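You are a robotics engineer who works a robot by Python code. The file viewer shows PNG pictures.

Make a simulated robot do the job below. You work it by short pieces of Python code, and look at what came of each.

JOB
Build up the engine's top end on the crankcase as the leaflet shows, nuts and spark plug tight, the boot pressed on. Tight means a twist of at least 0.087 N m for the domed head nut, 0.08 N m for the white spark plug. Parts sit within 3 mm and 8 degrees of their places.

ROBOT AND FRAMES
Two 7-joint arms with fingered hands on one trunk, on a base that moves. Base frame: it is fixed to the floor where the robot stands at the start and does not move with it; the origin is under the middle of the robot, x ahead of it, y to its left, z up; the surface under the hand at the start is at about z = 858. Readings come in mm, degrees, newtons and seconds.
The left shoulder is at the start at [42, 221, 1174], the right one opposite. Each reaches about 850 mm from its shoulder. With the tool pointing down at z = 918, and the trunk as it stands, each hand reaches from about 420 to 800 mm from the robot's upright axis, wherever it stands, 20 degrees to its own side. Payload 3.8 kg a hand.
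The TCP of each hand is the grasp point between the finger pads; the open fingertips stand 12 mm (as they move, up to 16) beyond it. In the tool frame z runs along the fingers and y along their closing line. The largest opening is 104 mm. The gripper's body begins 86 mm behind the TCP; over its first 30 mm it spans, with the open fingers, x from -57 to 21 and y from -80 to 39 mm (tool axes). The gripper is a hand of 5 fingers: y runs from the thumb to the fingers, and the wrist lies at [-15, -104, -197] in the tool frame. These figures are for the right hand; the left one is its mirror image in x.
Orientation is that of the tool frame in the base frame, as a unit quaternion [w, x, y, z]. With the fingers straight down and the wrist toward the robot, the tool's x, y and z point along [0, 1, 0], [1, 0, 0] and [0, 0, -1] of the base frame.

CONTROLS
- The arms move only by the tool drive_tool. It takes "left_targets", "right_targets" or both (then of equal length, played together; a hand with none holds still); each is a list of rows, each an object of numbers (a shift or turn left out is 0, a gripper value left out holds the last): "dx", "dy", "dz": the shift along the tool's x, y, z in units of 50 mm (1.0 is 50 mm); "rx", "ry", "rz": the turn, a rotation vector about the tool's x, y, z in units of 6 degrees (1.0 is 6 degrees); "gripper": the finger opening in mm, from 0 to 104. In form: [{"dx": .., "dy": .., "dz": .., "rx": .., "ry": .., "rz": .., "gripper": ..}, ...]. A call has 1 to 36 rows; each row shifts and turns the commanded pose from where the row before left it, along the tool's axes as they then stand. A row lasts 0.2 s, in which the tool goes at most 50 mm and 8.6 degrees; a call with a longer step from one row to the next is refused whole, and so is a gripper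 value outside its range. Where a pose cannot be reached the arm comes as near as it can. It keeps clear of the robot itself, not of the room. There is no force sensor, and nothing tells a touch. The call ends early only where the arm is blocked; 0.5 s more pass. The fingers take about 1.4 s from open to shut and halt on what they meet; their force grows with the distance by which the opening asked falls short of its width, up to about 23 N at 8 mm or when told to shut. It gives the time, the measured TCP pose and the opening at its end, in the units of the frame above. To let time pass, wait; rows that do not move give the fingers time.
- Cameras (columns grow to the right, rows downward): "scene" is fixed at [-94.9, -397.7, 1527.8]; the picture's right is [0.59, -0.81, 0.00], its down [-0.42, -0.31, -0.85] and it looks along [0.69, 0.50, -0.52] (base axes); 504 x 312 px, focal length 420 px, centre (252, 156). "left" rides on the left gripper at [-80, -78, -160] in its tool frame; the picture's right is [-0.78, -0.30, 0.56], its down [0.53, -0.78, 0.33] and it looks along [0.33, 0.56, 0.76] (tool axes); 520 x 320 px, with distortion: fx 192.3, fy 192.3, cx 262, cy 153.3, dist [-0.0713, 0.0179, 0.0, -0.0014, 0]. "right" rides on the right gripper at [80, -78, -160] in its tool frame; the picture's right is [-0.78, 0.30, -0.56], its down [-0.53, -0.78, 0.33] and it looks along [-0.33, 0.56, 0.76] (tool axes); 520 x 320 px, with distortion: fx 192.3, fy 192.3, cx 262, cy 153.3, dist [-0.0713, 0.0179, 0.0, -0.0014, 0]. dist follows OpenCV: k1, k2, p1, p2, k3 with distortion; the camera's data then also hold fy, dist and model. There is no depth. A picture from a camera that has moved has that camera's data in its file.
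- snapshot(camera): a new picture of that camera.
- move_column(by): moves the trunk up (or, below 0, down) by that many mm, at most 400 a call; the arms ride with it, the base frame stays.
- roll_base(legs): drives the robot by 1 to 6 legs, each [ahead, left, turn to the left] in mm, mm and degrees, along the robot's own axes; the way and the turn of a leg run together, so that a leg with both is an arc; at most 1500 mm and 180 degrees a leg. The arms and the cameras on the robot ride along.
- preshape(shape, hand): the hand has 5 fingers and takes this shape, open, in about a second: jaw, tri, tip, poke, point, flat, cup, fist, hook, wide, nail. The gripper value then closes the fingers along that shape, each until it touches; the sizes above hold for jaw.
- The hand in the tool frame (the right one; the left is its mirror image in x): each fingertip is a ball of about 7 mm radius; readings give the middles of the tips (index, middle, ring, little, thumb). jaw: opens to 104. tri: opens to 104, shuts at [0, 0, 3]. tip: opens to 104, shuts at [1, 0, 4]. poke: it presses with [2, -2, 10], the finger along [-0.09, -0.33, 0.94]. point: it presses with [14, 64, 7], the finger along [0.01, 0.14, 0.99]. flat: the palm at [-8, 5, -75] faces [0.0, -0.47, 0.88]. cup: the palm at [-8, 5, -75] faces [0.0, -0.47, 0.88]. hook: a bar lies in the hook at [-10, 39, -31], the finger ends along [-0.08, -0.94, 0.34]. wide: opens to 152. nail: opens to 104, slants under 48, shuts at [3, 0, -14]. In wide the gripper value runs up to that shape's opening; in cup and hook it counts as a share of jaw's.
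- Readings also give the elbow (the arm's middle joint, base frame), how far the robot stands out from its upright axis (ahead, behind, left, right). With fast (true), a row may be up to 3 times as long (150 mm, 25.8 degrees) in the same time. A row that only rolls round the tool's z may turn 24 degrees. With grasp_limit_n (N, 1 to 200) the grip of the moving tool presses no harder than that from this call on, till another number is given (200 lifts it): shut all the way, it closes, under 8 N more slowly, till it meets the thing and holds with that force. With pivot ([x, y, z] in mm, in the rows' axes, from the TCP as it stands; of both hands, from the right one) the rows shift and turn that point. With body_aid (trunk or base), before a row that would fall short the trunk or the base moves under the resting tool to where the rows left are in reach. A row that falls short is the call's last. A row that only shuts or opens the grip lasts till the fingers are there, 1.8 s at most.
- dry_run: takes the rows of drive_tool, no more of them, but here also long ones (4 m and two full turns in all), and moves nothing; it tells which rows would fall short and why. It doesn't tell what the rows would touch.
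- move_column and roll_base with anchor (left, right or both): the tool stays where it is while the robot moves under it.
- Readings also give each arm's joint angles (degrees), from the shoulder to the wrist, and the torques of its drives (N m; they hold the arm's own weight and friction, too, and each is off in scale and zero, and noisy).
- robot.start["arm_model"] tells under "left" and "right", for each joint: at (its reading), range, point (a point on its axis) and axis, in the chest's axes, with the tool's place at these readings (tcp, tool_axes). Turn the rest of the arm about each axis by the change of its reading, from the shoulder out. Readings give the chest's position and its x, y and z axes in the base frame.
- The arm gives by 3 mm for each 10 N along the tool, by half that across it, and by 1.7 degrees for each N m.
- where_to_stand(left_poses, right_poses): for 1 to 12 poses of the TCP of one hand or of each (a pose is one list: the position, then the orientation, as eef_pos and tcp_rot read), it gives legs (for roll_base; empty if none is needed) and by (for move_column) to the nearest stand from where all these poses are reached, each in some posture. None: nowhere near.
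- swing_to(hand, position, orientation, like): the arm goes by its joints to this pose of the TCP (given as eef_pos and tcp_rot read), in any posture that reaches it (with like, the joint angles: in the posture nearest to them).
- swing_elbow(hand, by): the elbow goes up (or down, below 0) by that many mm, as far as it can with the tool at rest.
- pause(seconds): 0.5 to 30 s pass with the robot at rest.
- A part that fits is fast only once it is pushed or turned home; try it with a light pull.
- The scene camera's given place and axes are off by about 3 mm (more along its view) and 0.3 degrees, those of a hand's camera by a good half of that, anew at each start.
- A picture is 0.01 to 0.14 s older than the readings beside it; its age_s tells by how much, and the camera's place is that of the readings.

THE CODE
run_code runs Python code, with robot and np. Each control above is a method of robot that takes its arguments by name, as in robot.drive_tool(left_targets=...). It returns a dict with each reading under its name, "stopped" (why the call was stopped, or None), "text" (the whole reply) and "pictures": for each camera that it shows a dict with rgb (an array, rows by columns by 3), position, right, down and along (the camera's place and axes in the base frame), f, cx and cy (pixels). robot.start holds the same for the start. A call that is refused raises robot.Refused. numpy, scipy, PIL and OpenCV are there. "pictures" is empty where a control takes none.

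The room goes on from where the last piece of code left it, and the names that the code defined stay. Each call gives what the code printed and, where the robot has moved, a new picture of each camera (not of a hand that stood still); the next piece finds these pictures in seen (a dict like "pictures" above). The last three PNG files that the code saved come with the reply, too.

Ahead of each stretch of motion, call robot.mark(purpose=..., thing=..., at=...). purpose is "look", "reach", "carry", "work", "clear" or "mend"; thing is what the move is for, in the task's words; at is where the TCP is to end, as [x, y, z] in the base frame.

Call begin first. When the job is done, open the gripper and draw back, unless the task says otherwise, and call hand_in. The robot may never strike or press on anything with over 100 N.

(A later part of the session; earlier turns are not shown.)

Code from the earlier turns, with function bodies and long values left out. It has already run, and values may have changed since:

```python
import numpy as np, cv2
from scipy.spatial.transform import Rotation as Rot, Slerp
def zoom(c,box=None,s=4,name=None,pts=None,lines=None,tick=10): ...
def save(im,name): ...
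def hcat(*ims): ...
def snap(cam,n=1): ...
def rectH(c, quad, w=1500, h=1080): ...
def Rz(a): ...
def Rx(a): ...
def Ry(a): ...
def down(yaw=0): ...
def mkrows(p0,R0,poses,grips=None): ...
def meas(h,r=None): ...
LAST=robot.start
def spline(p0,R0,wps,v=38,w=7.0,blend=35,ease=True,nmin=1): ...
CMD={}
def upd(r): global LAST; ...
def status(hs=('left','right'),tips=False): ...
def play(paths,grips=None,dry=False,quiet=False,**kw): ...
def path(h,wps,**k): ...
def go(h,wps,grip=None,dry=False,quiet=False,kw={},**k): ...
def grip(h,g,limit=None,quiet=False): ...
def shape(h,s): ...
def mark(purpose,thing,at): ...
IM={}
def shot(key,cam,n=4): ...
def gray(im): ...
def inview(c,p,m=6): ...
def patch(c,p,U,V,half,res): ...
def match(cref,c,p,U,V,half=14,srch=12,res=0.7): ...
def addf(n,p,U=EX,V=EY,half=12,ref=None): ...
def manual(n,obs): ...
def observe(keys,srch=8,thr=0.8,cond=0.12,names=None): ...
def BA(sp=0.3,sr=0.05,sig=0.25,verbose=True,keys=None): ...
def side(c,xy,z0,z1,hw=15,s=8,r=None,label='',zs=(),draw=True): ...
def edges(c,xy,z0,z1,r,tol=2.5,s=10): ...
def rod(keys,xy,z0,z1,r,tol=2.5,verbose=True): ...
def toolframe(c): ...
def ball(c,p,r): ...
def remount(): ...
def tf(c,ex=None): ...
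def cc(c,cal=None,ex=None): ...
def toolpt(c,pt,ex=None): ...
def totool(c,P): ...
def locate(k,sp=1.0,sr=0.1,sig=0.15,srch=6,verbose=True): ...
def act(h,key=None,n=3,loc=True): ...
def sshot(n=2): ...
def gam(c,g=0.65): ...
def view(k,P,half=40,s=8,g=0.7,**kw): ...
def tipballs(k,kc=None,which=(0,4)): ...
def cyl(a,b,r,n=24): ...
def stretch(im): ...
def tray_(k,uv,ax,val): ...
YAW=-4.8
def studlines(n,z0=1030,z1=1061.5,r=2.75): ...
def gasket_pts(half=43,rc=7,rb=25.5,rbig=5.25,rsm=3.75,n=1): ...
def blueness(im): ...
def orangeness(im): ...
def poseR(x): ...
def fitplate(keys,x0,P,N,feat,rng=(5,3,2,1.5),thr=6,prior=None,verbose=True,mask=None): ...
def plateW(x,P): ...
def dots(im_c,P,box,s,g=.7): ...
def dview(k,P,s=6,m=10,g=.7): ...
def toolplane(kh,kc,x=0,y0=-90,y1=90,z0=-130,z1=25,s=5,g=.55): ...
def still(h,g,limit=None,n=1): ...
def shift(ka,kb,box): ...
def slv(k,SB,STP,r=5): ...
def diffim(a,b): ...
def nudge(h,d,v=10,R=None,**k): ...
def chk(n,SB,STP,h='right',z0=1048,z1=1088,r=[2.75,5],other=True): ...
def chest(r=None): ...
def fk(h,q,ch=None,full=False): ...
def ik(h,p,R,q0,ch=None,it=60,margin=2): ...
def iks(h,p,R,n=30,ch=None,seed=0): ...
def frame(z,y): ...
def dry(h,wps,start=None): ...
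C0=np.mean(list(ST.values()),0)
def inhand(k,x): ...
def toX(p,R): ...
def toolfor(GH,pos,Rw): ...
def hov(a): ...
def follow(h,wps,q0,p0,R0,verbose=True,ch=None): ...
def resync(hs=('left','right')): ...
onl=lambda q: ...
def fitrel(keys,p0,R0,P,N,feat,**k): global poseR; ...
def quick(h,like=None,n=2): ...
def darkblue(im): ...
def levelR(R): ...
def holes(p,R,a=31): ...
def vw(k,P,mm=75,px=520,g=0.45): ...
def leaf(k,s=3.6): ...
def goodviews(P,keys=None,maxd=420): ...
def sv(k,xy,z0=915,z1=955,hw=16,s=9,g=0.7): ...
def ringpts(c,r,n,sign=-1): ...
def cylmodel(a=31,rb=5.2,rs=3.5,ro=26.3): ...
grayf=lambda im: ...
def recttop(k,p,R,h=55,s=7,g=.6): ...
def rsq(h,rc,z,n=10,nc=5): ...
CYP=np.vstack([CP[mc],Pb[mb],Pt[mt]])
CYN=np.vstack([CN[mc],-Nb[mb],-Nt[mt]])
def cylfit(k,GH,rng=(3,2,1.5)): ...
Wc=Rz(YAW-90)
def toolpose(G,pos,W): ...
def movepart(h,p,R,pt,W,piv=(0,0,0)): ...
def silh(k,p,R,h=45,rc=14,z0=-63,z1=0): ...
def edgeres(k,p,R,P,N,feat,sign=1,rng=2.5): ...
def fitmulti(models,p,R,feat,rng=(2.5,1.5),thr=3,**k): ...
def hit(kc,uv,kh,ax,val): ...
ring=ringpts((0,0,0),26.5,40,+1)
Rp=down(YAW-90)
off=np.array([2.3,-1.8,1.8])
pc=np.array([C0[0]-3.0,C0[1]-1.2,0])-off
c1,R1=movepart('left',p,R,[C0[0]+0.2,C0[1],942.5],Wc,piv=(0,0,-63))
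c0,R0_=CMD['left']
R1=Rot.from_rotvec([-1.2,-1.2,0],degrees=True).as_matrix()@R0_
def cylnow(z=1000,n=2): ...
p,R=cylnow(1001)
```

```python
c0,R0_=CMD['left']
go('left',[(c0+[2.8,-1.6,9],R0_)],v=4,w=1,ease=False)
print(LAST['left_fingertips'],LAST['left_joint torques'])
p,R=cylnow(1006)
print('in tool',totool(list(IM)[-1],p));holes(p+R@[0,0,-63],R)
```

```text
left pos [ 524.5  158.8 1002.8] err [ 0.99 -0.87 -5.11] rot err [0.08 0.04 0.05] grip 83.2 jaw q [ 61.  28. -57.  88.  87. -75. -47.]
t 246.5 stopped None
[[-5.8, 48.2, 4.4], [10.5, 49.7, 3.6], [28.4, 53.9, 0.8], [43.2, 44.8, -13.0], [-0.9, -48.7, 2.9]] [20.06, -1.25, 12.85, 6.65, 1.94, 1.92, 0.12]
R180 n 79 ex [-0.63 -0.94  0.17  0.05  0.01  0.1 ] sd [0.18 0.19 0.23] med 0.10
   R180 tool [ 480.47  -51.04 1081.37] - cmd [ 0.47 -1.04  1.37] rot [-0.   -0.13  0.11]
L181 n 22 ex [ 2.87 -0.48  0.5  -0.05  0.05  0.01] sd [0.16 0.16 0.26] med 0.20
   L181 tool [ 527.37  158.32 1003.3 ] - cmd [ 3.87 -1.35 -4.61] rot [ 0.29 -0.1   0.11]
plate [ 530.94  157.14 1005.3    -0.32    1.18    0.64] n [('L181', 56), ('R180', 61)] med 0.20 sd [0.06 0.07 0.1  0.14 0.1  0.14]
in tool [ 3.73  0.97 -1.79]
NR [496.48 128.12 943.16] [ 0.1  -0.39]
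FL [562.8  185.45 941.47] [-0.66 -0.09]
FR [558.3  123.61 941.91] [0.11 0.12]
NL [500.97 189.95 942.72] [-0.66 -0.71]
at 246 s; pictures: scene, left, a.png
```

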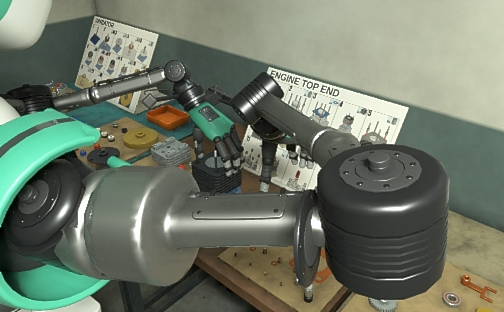

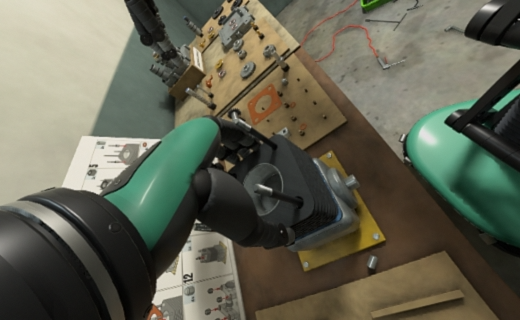

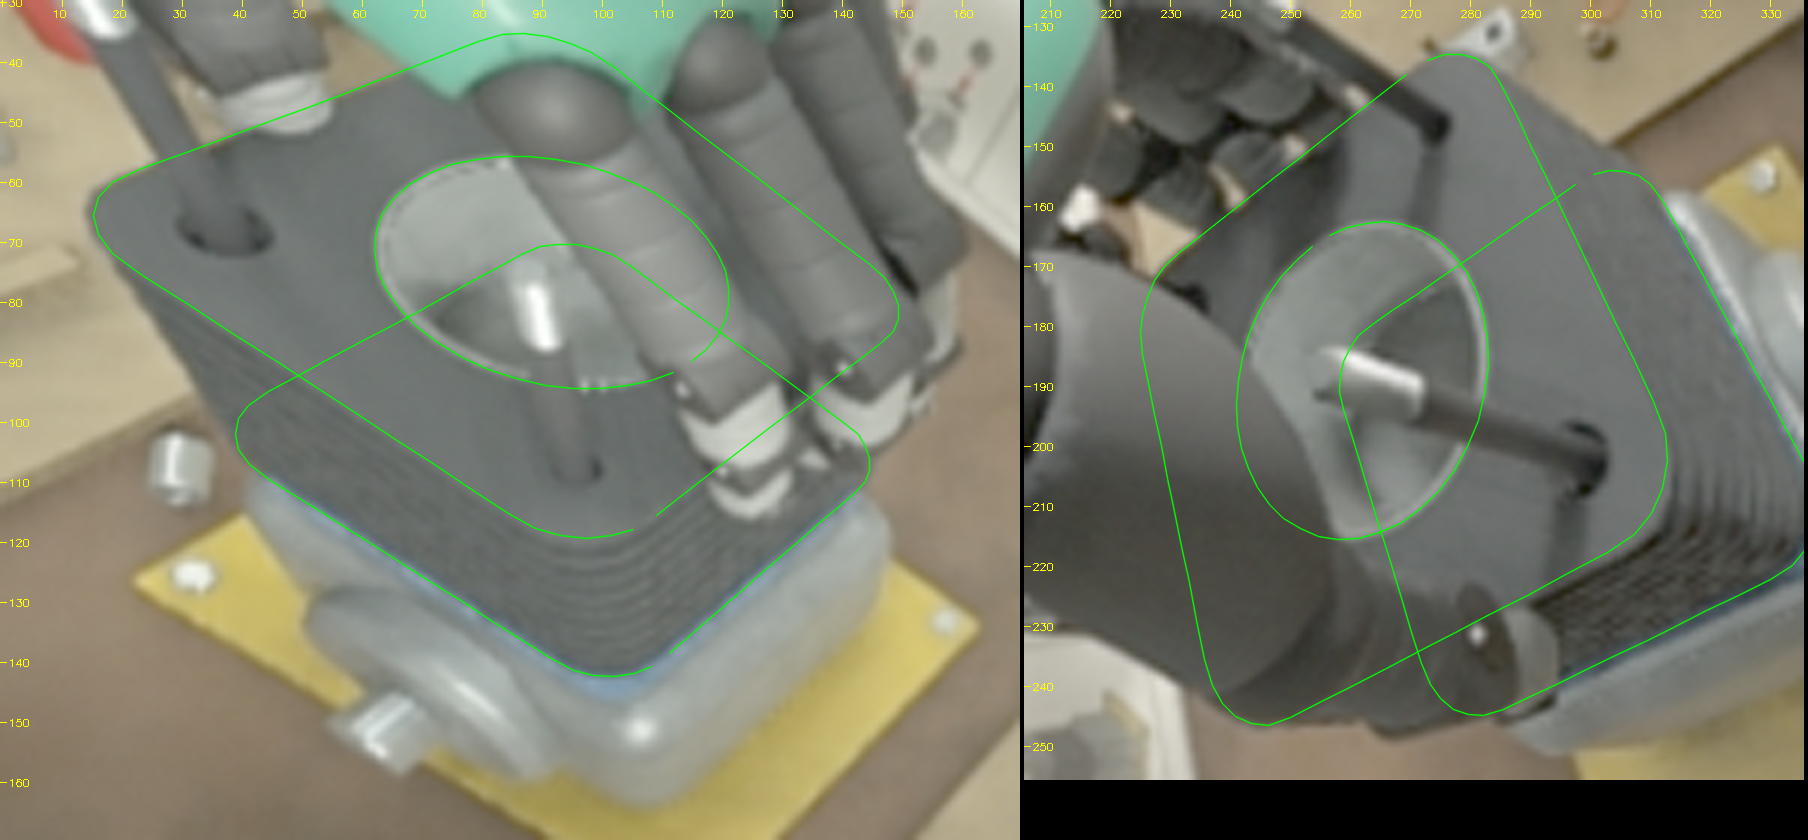

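```python
c0,R0_=CMD['left']
R1=Rot.from_rotvec([0.2,-0.5,-0.4],degrees=True).as_matrix()@R0_
cx=c0[:2]+[1.6,-0.2]
seq=[];n=16
for i in range(n):
    a=np.radians(-45-i*67.5);z=1004.5-(1004.5-995.5)*min(1,i/(n-3));r=2.2 if i<n-1 else 0
    seq.append((np.array([cx[0]+r*np.cos(a),cx[1]+r*np.sin(a),z]),Rz(1.0*np.sin(i*1.9)*(i<n-1))@R1))
mark('mend','cylinder',[C0[0]-3,C0[1],997])
play({'left':seq})
print(LAST['left_fingertips'],LAST['left_joint torques'])
p,R=cylnow([1002,998])
print('in tool',totool(list(IM)[-1],p));holes(p+R@[0,0,-63],R)
```

```text
left pos [525.8 159.  998.4] err [ 0.69 -0.47  2.9 ] rot err [-0.59  0.1   0.33] grip 80.8 jaw q [ 60.  27. -57.  88.  87. -74. -48.]
t 250.2 stopped None
[[-6.8, 47.6, 4.0], [10.2, 48.6, 4.0], [26.6, 50.7, 1.0], [42.1, 45.4, -13.1], [-0.8, -49.6, 3.5]] [13.5, -0.02, 6.31, 3.24, 0.0, 0.77, -0.12]
R182 n 80 ex [-0.5  -0.4  -0.59 -0.   -0.02  0.03] sd [0.18 0.19 0.24] med 0.13
   R182 tool [ 478.7   -50.7  1081.91] - cmd [-1.3  -0.7   1.91] rot [-0.02 -0.24  0.12]
L183 n 22 ex [ 1.49 -1.04  0.4  -0.03 -0.04 -0.08] sd [0.17 0.17 0.27] med 0.35
   L183 tool [527.29 157.96 998.8 ] - cmd [ 2.18 -1.51  3.3 ] rot [-0.49 -0.02  0.32]
plate [ 529.72  157.76 1001.46   -0.86   -1.19   -0.09] n [('L183', 57), ('R182', 62)] med 0.21 sd [0.06 0.07 0.1  0.14 0.09 0.12]
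plate [ 529.71  157.76 1001.49   -0.88   -1.18   -0.1 ] n [('L183', 57), ('R182', 62)] med 0.21 sd [0.06 0.07 0.1  0.13 0.09 0.13]
in tool [ 2.57  0.14 -2.55]
NR [497.47 128.55 938.25] [1.09 0.04]
FL [564.53 185.03 938.76] [ 1.07 -0.51]
FR [559.23 123.26 939.6 ] [ 1.04 -0.23]
NL [502.77 190.32 937.41] [ 1.14 -0.34]
at 250 s; pictures: scene, left, a.png
```

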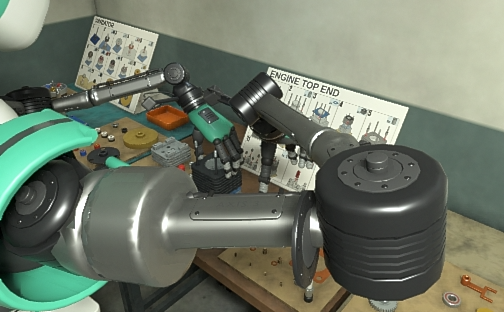

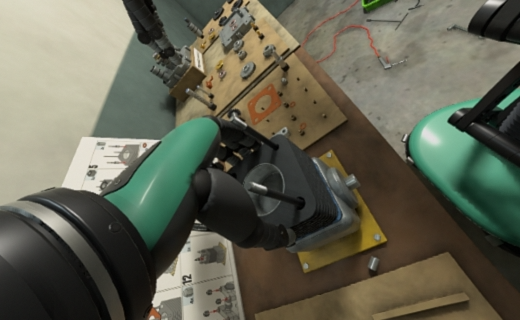

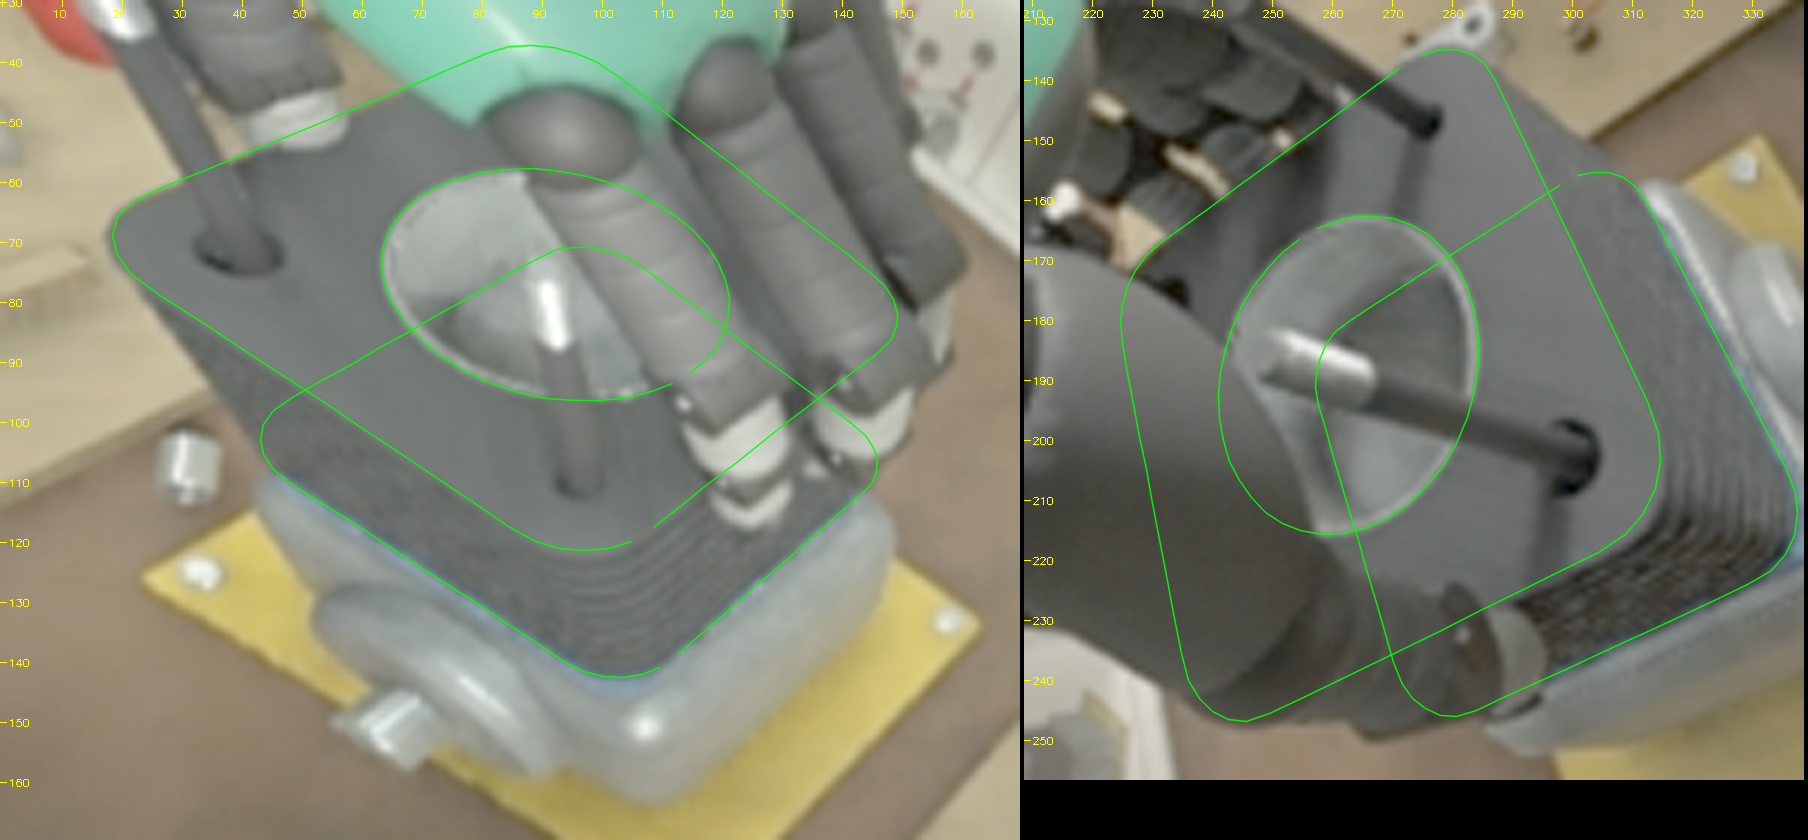

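```python
c0,R0_=CMD['left']
R1=Rot.from_rotvec([0.5,0.5,0],degrees=True).as_matrix()@R0_
go('left',[(c0+[0.2,-0.5,11],R1)],v=5,w=1,ease=False)
print(LAST['left_fingertips'],LAST['left_joint torques'])
p,R=cylnow([1006])
print('in tool',totool(list(IM)[-1],p));holes(p+R@[0,0,-63],R)
```

```text
left pos [ 525.9  158.2 1000.8] err [ 0.59 -0.77 -5.7 ] rot err [-0.03  0.12  0.35] grip 81.2 jaw q [ 61.  27. -57.  88.  87. -75. -47.]
t 251.1 stopped None
[[-6.8, 47.6, 4.0], [10.2, 48.6, 4.0], [26.6, 50.7, 1.0], [41.3, 44.5, -13.2], [0.0, -48.2, 3.4]] [21.61, -1.62, 12.86, 6.22, 1.4, 1.8, 0.1]
R184 n 80 ex [-0.23 -0.66 -0.32  0.03  0.01  0.08] sd [0.18 0.19 0.24] med 0.11
   R184 tool [ 480.57  -51.46 1081.18] - cmd [ 0.57 -1.46  1.18] rot [ 0.   -0.14  0.11]
L185 n 22 ex [ 2.25 -0.79  0.48  0.02  0.03 -0.01] sd [0.16 0.16 0.25] med 0.23
   L185 tool [ 528.15  157.41 1001.28] - cmd [ 2.84 -1.56 -5.22] rot [-0.02 -0.09  0.37]
plate [ 531.24  156.81 1003.13    0.56    0.3     0.01] n [('L185', 58), ('R184', 61)] med 0.19 sd [0.07 0.07 0.1  0.12 0.09 0.12]
in tool [ 3.21  0.41 -1.68]
NR [497.43 129.12 940.03] [1.06 0.61]
FL [564.39 185.73 940.23] [0.93 0.18]
FR [559.21 123.94 939.66] [1.03 0.45]
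NL [502.61 190.9  940.6 ] [0.97 0.24]
at 251 s; pictures: scene, a.png
```

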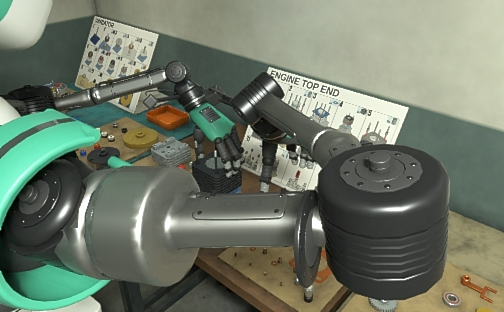

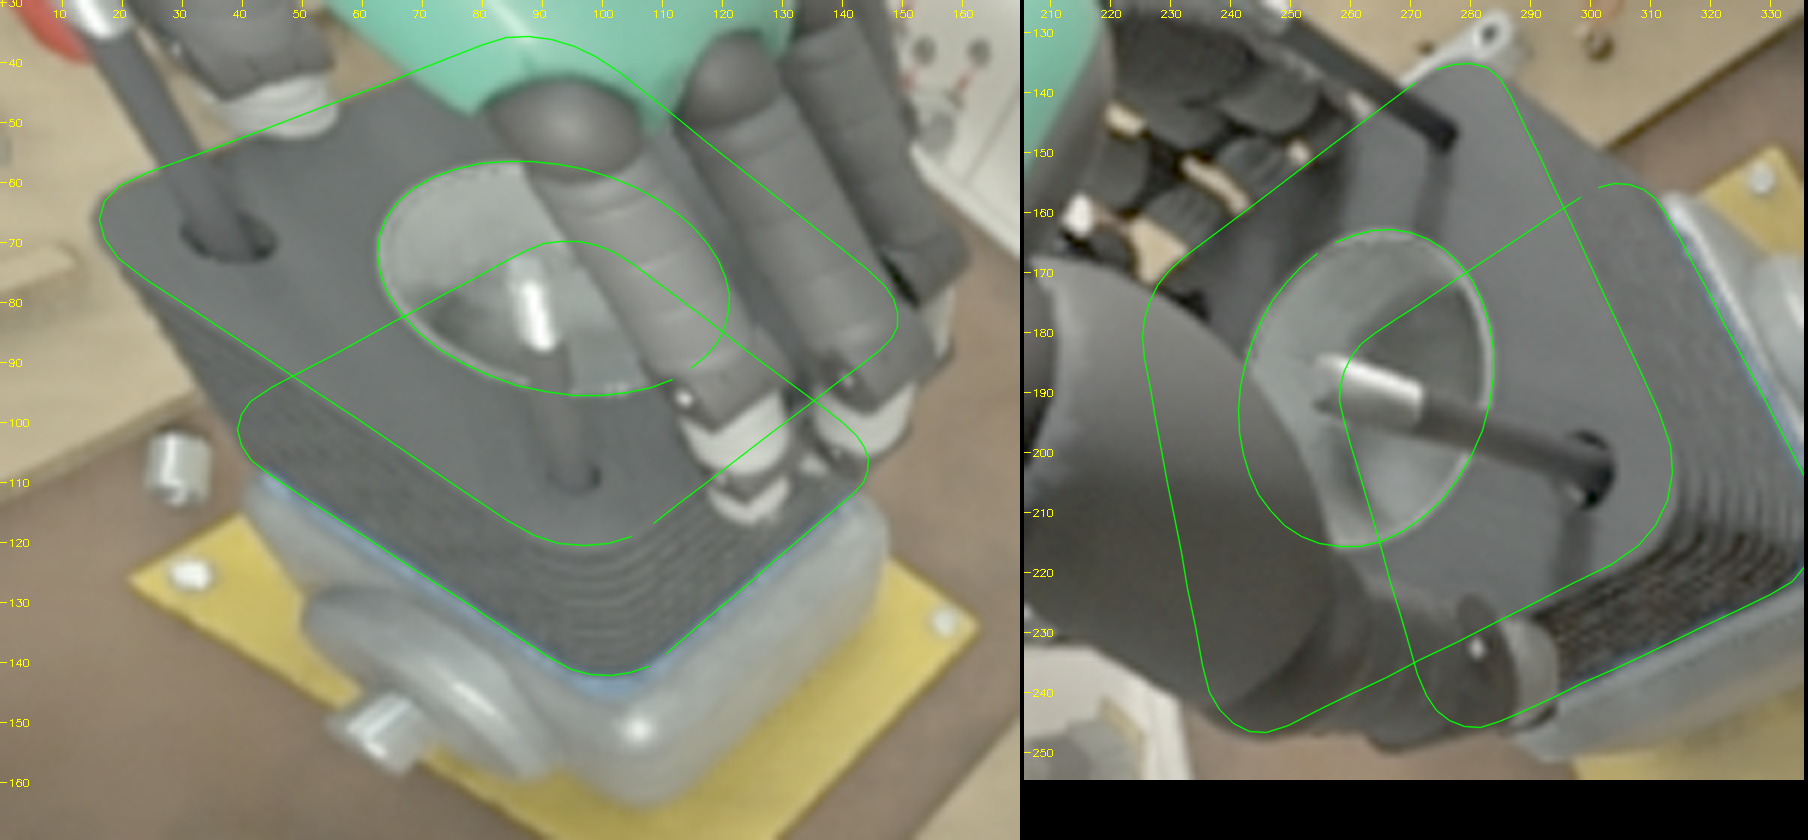

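```python
c0,R0_=CMD['left']
go('left',[(c0+[0,0,2.0],None),(c0+[-1.0,-0.3,2.5],None)],v=2,w=1,ease=False,blend=0)
p,R=cylnow([1005])
print('in tool',totool(list(IM)[-1],p));holes(p+R@[0,0,-63],R)
```

```text
left pos [ 525.7  156.4 1005.3] err [ 1.39 -2.27 -3.7 ] rot err [-0.03  0.12  0.35] grip 81.2 jaw q [ 61.  27. -57.  88.  87. -75. -47.]
t 251.7 stopped None
R186 n 78 ex [-0.3  -0.58 -0.34  0.02 -0.    0.07] sd [0.18 0.19 0.24] med 0.11
   R186 tool [ 480.4   -51.28 1081.26] - cmd [ 0.4  -1.28  1.26] rot [-0.   -0.15  0.1 ]
L187 n 23 ex [ 2.29  0.55 -0.15  0.   -0.02 -0.06] sd [0.16 0.15 0.24] med 0.28
   L187 tool [ 527.99  156.95 1005.15] - cmd [ 3.69 -1.72 -3.85] rot [ 0.07 -0.06  0.44]
plate [ 531.07  156.4  1007.14    0.65    0.24    0.  ] n [('L187', 59), ('R186', 61)] med 0.15 sd [0.06 0.07 0.09 0.12 0.08 0.11]
in tool [ 3.2   0.36 -1.83]
NR [497.33 128.81 943.96] [0.95 0.3 ]
FL [564.3  185.41 944.32] [ 0.84 -0.13]
FR [559.11 123.63 943.65] [0.92 0.14]
NL [502.51 190.59 944.64] [ 0.88 -0.07]
at 252 s; pictures: scene, left, a.png
```

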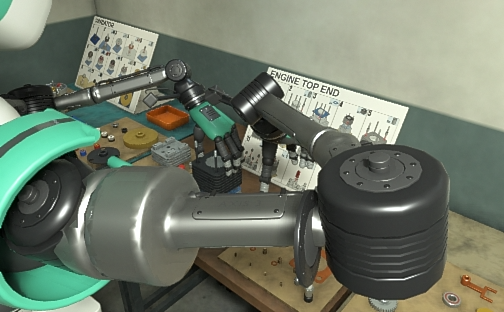

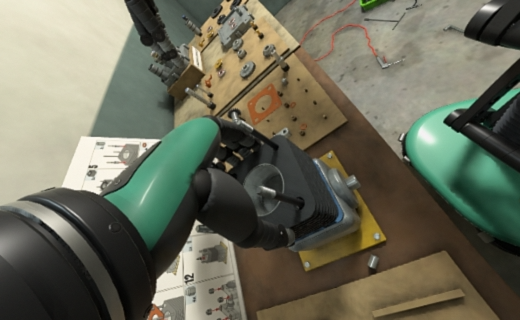

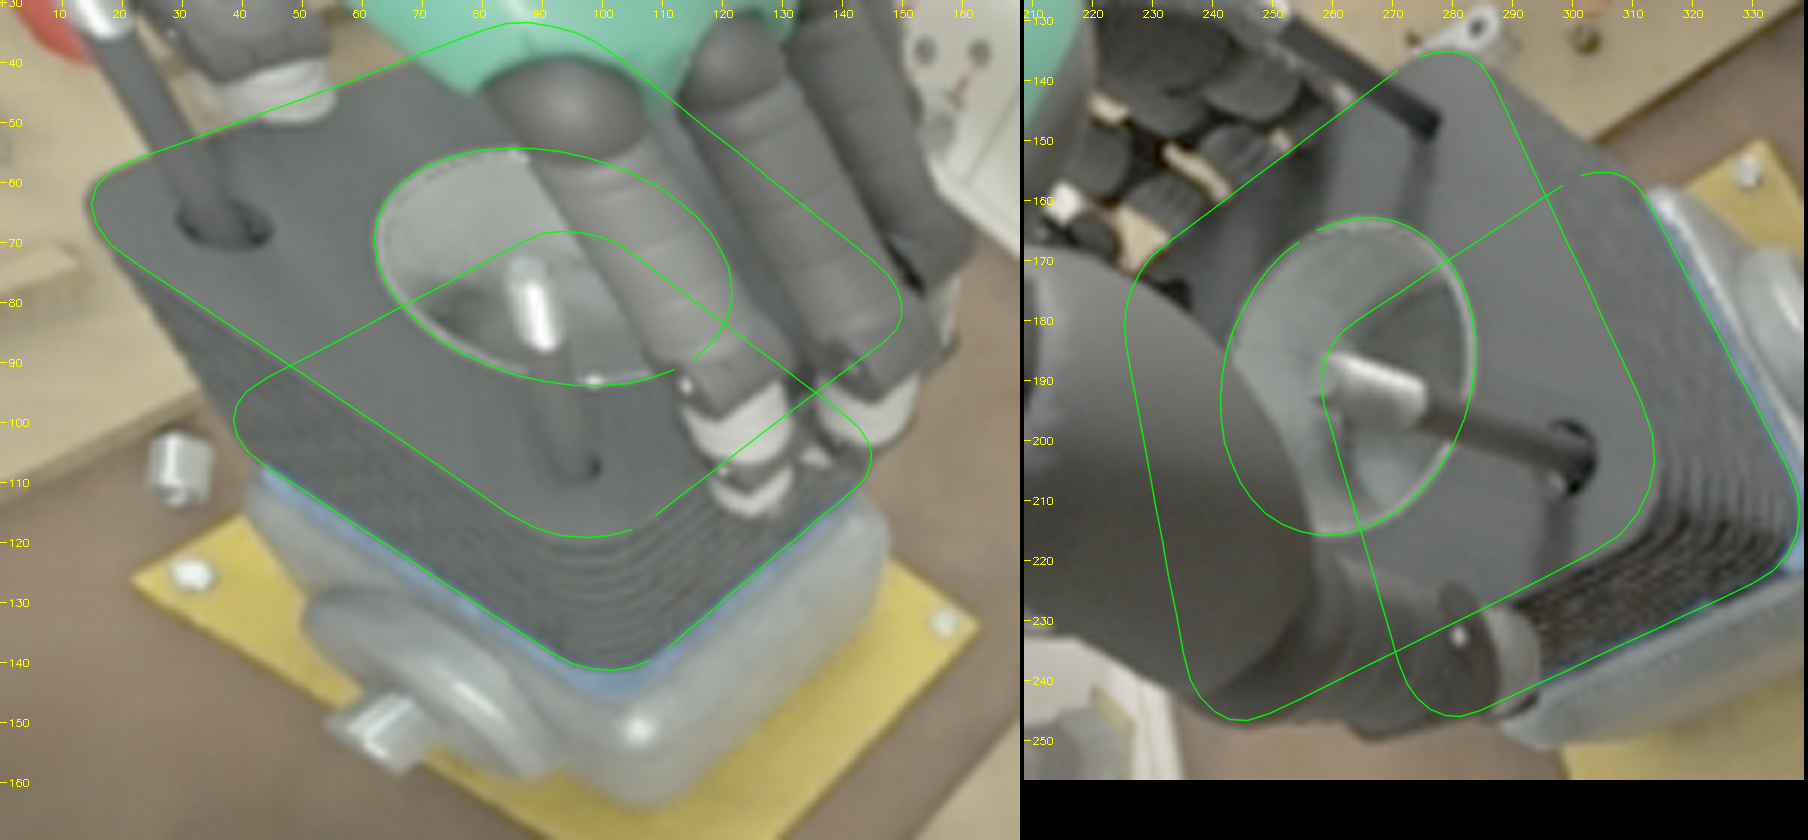

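```python
c0,R0_=CMD['left']
go('left',[(c0+[-0.8,0.3,-3.5],None)],v=2,w=1,ease=False,blend=0)
p,R=cylnow([1005])
print('in tool',totool(list(IM)[-1],p));holes(p+R@[0,0,-63],R)
```

```text
left pos [ 526.2  157.4 1002.4] err [ 2.69 -1.57 -3.1 ] rot err [-0.39 -0.09  0.57] grip 81.3 jaw q [ 61.  27. -57.  88.  87. -75. -47.]
t 252.6 stopped None
R188 n 79 ex [-0.24 -0.59 -0.24  0.02  0.02  0.08] sd [0.18 0.19 0.23] med 0.11
   R188 tool [ 480.16  -51.19 1081.36] - cmd [ 0.16 -1.19  1.36] rot [-0.01 -0.13  0.11]
L189 n 23 ex [ 1.47 -0.31  0.8   0.03  0.03 -0.01] sd [0.18 0.16 0.26] med 0.30
   L189 tool [ 527.67  157.09 1003.2 ] - cmd [ 4.16 -1.89 -2.3 ] rot [-0.16 -0.22  0.49]
plate [ 531.16  156.54 1005.09    0.36    0.25   -0.03] n [('L189', 58), ('R188', 62)] med 0.16 sd [0.06 0.07 0.1  0.13 0.08 0.11]
in tool [ 3.62  0.33 -1.7 ]
NR [497.39 128.65 942.06] [1.02 0.14]
FL [564.39 185.22 942.13] [ 0.93 -0.32]
FR [559.17 123.44 941.76] [ 0.98 -0.06]
NL [502.61 190.43 942.42] [ 0.97 -0.23]
at 253 s; pictures: scene, a.png
```

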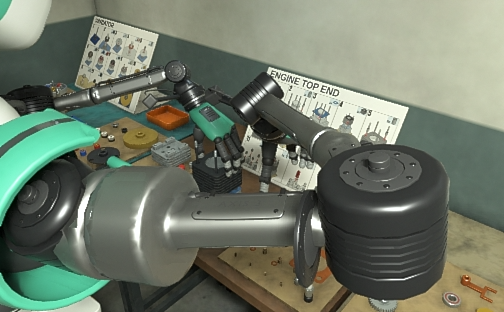

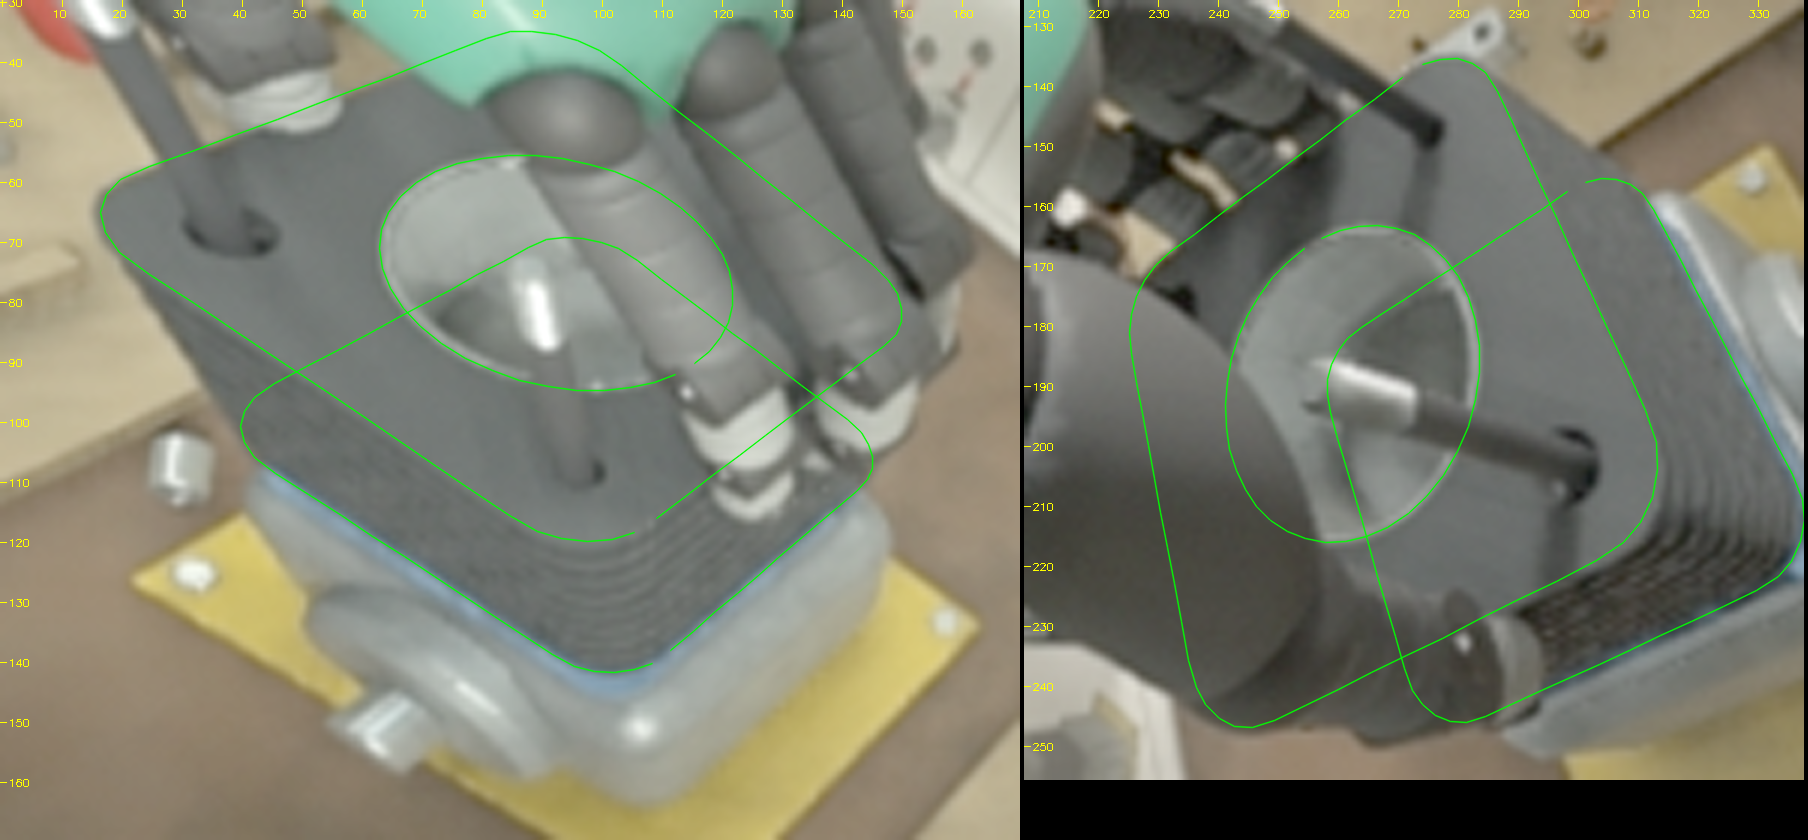

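```python
c0,R0_=CMD['left']
go('left',[(c0+[-1.1,0.5,-0.5],None)],v=2,w=1,ease=False,blend=0)
p,R=cylnow([1004.5])
print('in tool',totool(list(IM)[-1],p));holes(p+R@[0,0,-63],R)
```

```text
left pos [ 524.   157.1 1002.4] err [ 1.59 -2.37 -2.6 ] rot err [-0.26  0.25  0.23] grip 81.6 jaw q [ 61.  27. -57.  88.  87. -75. -47.]
t 253.3 stopped None
R190 n 80 ex [-0.26 -0.68 -0.38  0.03  0.01  0.08] sd [0.18 0.19 0.23] med 0.11
   R190 tool [ 480.64  -51.28 1081.02] - cmd [ 0.64 -1.28  1.02] rot [-0.   -0.13  0.11]
L191 n 22 ex [ 3.05 -0.05 -0.03 -0.09 -0.01  0.01] sd [0.16 0.15 0.27] med 0.25
   L191 tool [ 527.05  157.05 1002.37] - cmd [ 4.65 -2.42 -2.63] rot [-0.09  0.04  0.26]
plate [ 530.91  156.6  1004.19    0.55    0.52   -0.53] n [('L191', 60), ('R190', 62)] med 0.22 sd [0.07 0.08 0.11 0.13 0.09 0.12]
in tool [ 3.96  0.19 -1.63]
NR [496.6  129.23 941.23] [0.23 0.71]
FL [564.09 185.2  941.16] [ 0.63 -0.35]
FR [558.33 123.47 940.62] [ 0.14 -0.03]
NL [502.37 190.95 941.77] [0.73 0.29]
at 253 s; pictures: scene, a.png
```

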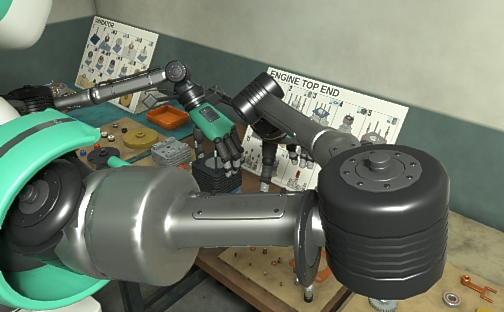

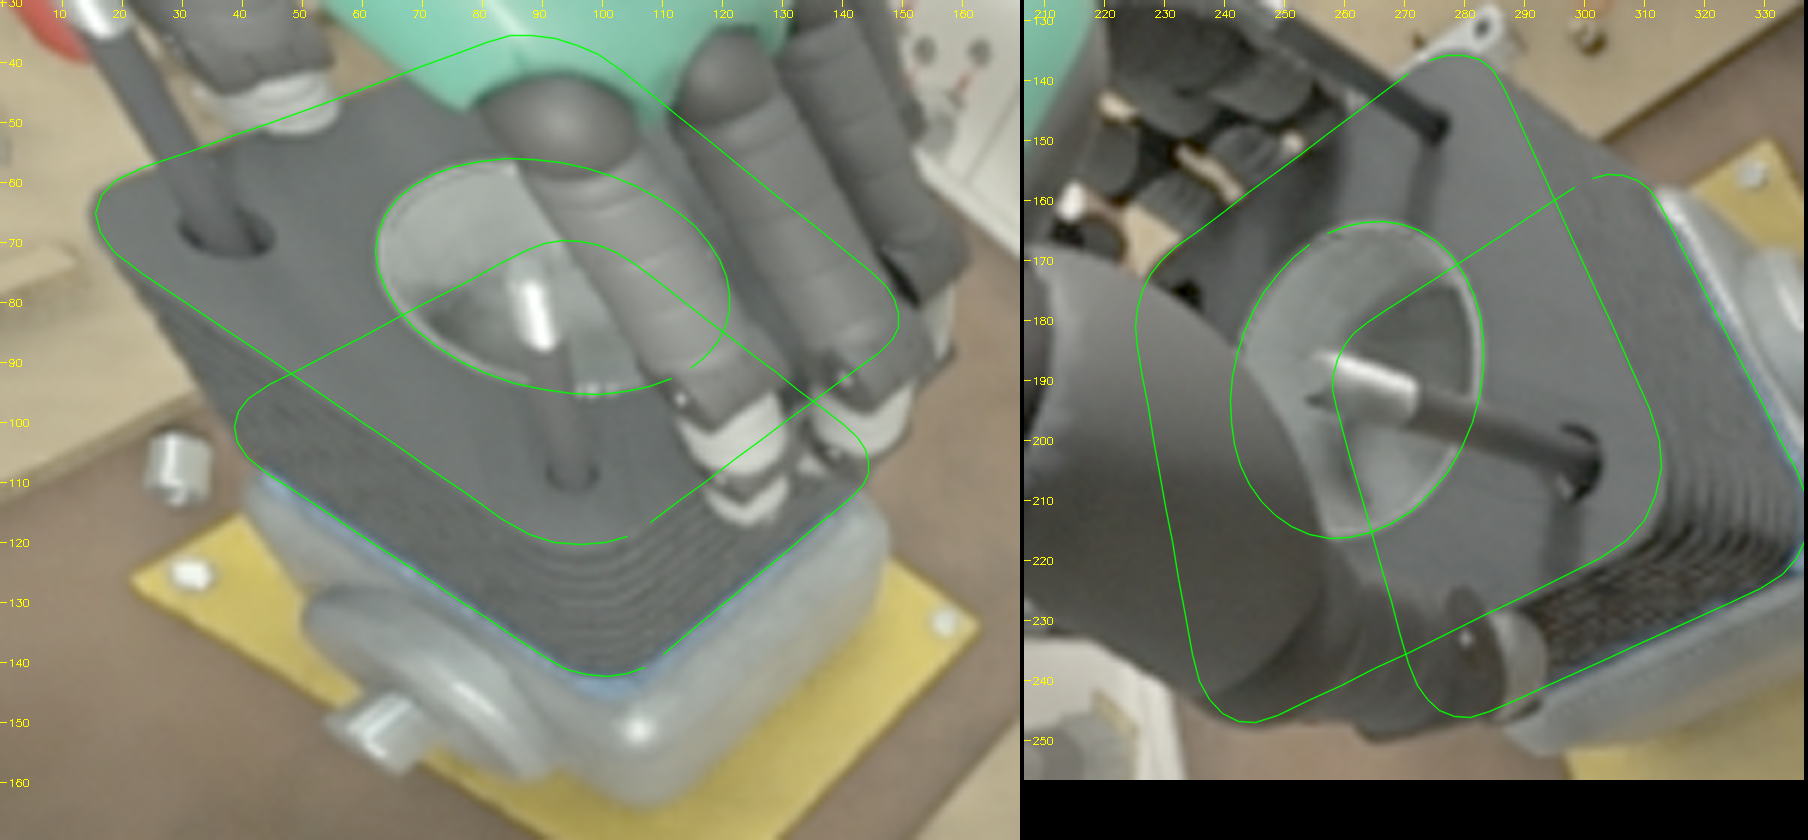

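```python
c0,R0_=CMD['left']
go('left',[(c0+[0,0,-7],None)],v=1.8,w=1,ease=False,blend=0)
print(LAST['left_fingertips'],LAST['left_joint torques'])
p,R=cylnow([1002,998])
print('in tool',totool(list(IM)[-1],p));holes(p+R@[0,0,-63],R)
```

```text
left pos [524.8 157.4 999.5] err [ 2.39 -2.07  1.5 ] rot err [-0.61 -0.08  0.23] grip 81.1 jaw q [ 61.  27. -57.  88.  87. -75. -47.]
t 254.4 stopped None
[[-6.8, 47.6, 4.0], [10.3, 49.8, 3.3], [26.6, 50.7, 1.0], [43.0, 45.5, -13.7], [0.9, -48.8, 2.6]] [14.91, -0.19, 8.33, 5.1, 1.3, 0.53, 0.07]
R192 n 79 ex [-0.33 -0.72 -0.2   0.04  0.02  0.08] sd [0.18 0.19 0.23] med 0.11
   R192 tool [ 480.17  -51.02 1081.3 ] - cmd [ 0.17 -1.02  1.3 ] rot [ 0.   -0.14  0.11]
L193 n 22 ex [ 1.9  -0.01  0.   -0.05  0.03  0.02] sd [0.17 0.17 0.28] med 0.24
   L193 tool [526.7  157.39 999.5 ] - cmd [ 4.29 -2.08  1.5 ] rot [-0.5  -0.25  0.23]
plate [ 530.    157.18 1001.91   -0.13   -0.63   -0.59] n [('L193', 62), ('R192', 62)] med 0.20 sd [0.06 0.07 0.11 0.13 0.09 0.12]
plate [ 529.99  157.18 1001.9    -0.12   -0.63   -0.59] n [('L193', 63), ('R192', 62)] med 0.21 sd [0.06 0.07 0.11 0.13 0.09 0.12]
in tool [ 3.41  0.03 -2.23]
NR [496.91 129.09 938.59] [0.54 0.58]
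FL [564.46 185.   939.22] [ 1.   -0.54]
FR [558.63 123.27 939.28] [ 0.45 -0.22]
NL [502.73 190.82 938.52] [1.1  0.16]
at 255 s; pictures: scene, a.png
```

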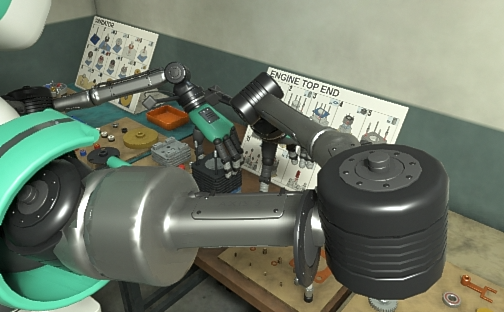

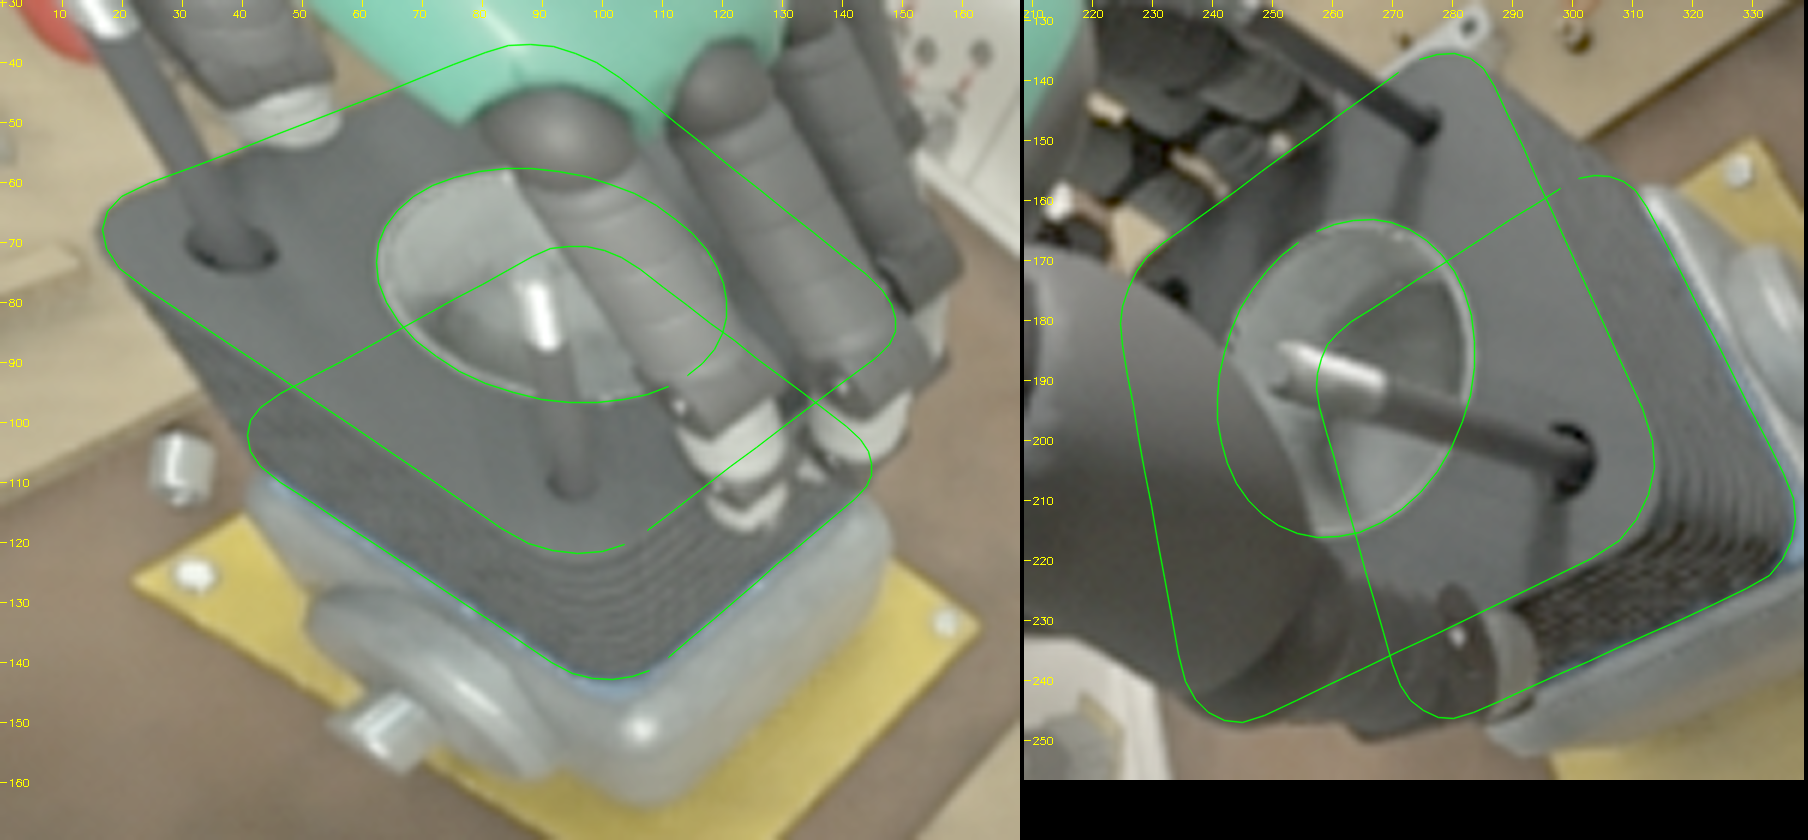

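```python
c0,R0_=CMD['left']
R1=Rot.from_rotvec([2.4,2.0,0],degrees=True).as_matrix()@R0_
go('left',[(c0+[-0.8,1.8,0.8],R0_),(c0+[-1.2,2.4,0.8],R1)],v=1,w=0.6,ease=False,blend=0)
print(LAST['left_fingertips'],LAST['left_joint torques'])
p,R=cylnow([1002,998])
print('in tool',totool(list(IM)[-1],p));holes(p+R@[0,0,-63],R)
```

```text
left pos [525.7 158.6 998.6] err [ 4.49 -3.27 -0.2 ] rot err [-1.   -0.8   0.36] grip 81.9 jaw q [ 62.  26. -58.  86.  86. -76. -46.]
t 256.3 stopped None
[[-5.8, 50.0, 3.7], [10.7, 49.7, 3.4], [26.6, 50.7, 1.0], [41.3, 44.3, -12.6], [0.9, -48.8, 2.6]] [17.75, 0.1, 9.79, 4.94, 1.22, 0.04, 0.37]
R194 n 79 ex [-0.25 -0.68 -0.28  0.04  0.01  0.08] sd [0.18 0.19 0.23] med 0.11
   R194 tool [ 480.35  -51.18 1081.32] - cmd [ 0.35 -1.18  1.32] rot [ 0.01 -0.15  0.11]
L195 n 23 ex [ 0.2  -0.57 -0.09 -0.11 -0.03 -0.14] sd [0.18 0.16 0.25] med 0.26
   L195 tool [525.9  158.03 998.51] - cmd [ 4.69 -3.85 -0.29] rot [-0.84 -0.92  0.3 ]
plate [ 529.94  156.6  1000.01    1.05    0.47    0.07] n [('L195', 61), ('R194', 59)] med 0.20 sd [0.06 0.07 0.1  0.12 0.09 0.12]
plate [ 529.94  156.59 1000.02    1.06    0.48    0.07] n [('L195', 61), ('R194', 59)] med 0.19 sd [0.06 0.07 0.1  0.12 0.09 0.12]
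in tool [ 4.17  1.11 -1.41]
NR [495.96 129.41 936.79] [-0.41  0.9 ]
FL [562.86 186.09 937.28] [-0.6   0.55]
FR [557.75 124.31 936.18] [-0.44  0.82]
NL [501.08 191.19 937.89] [-0.56  0.53]
at 256 s; pictures: scene, a.png
```

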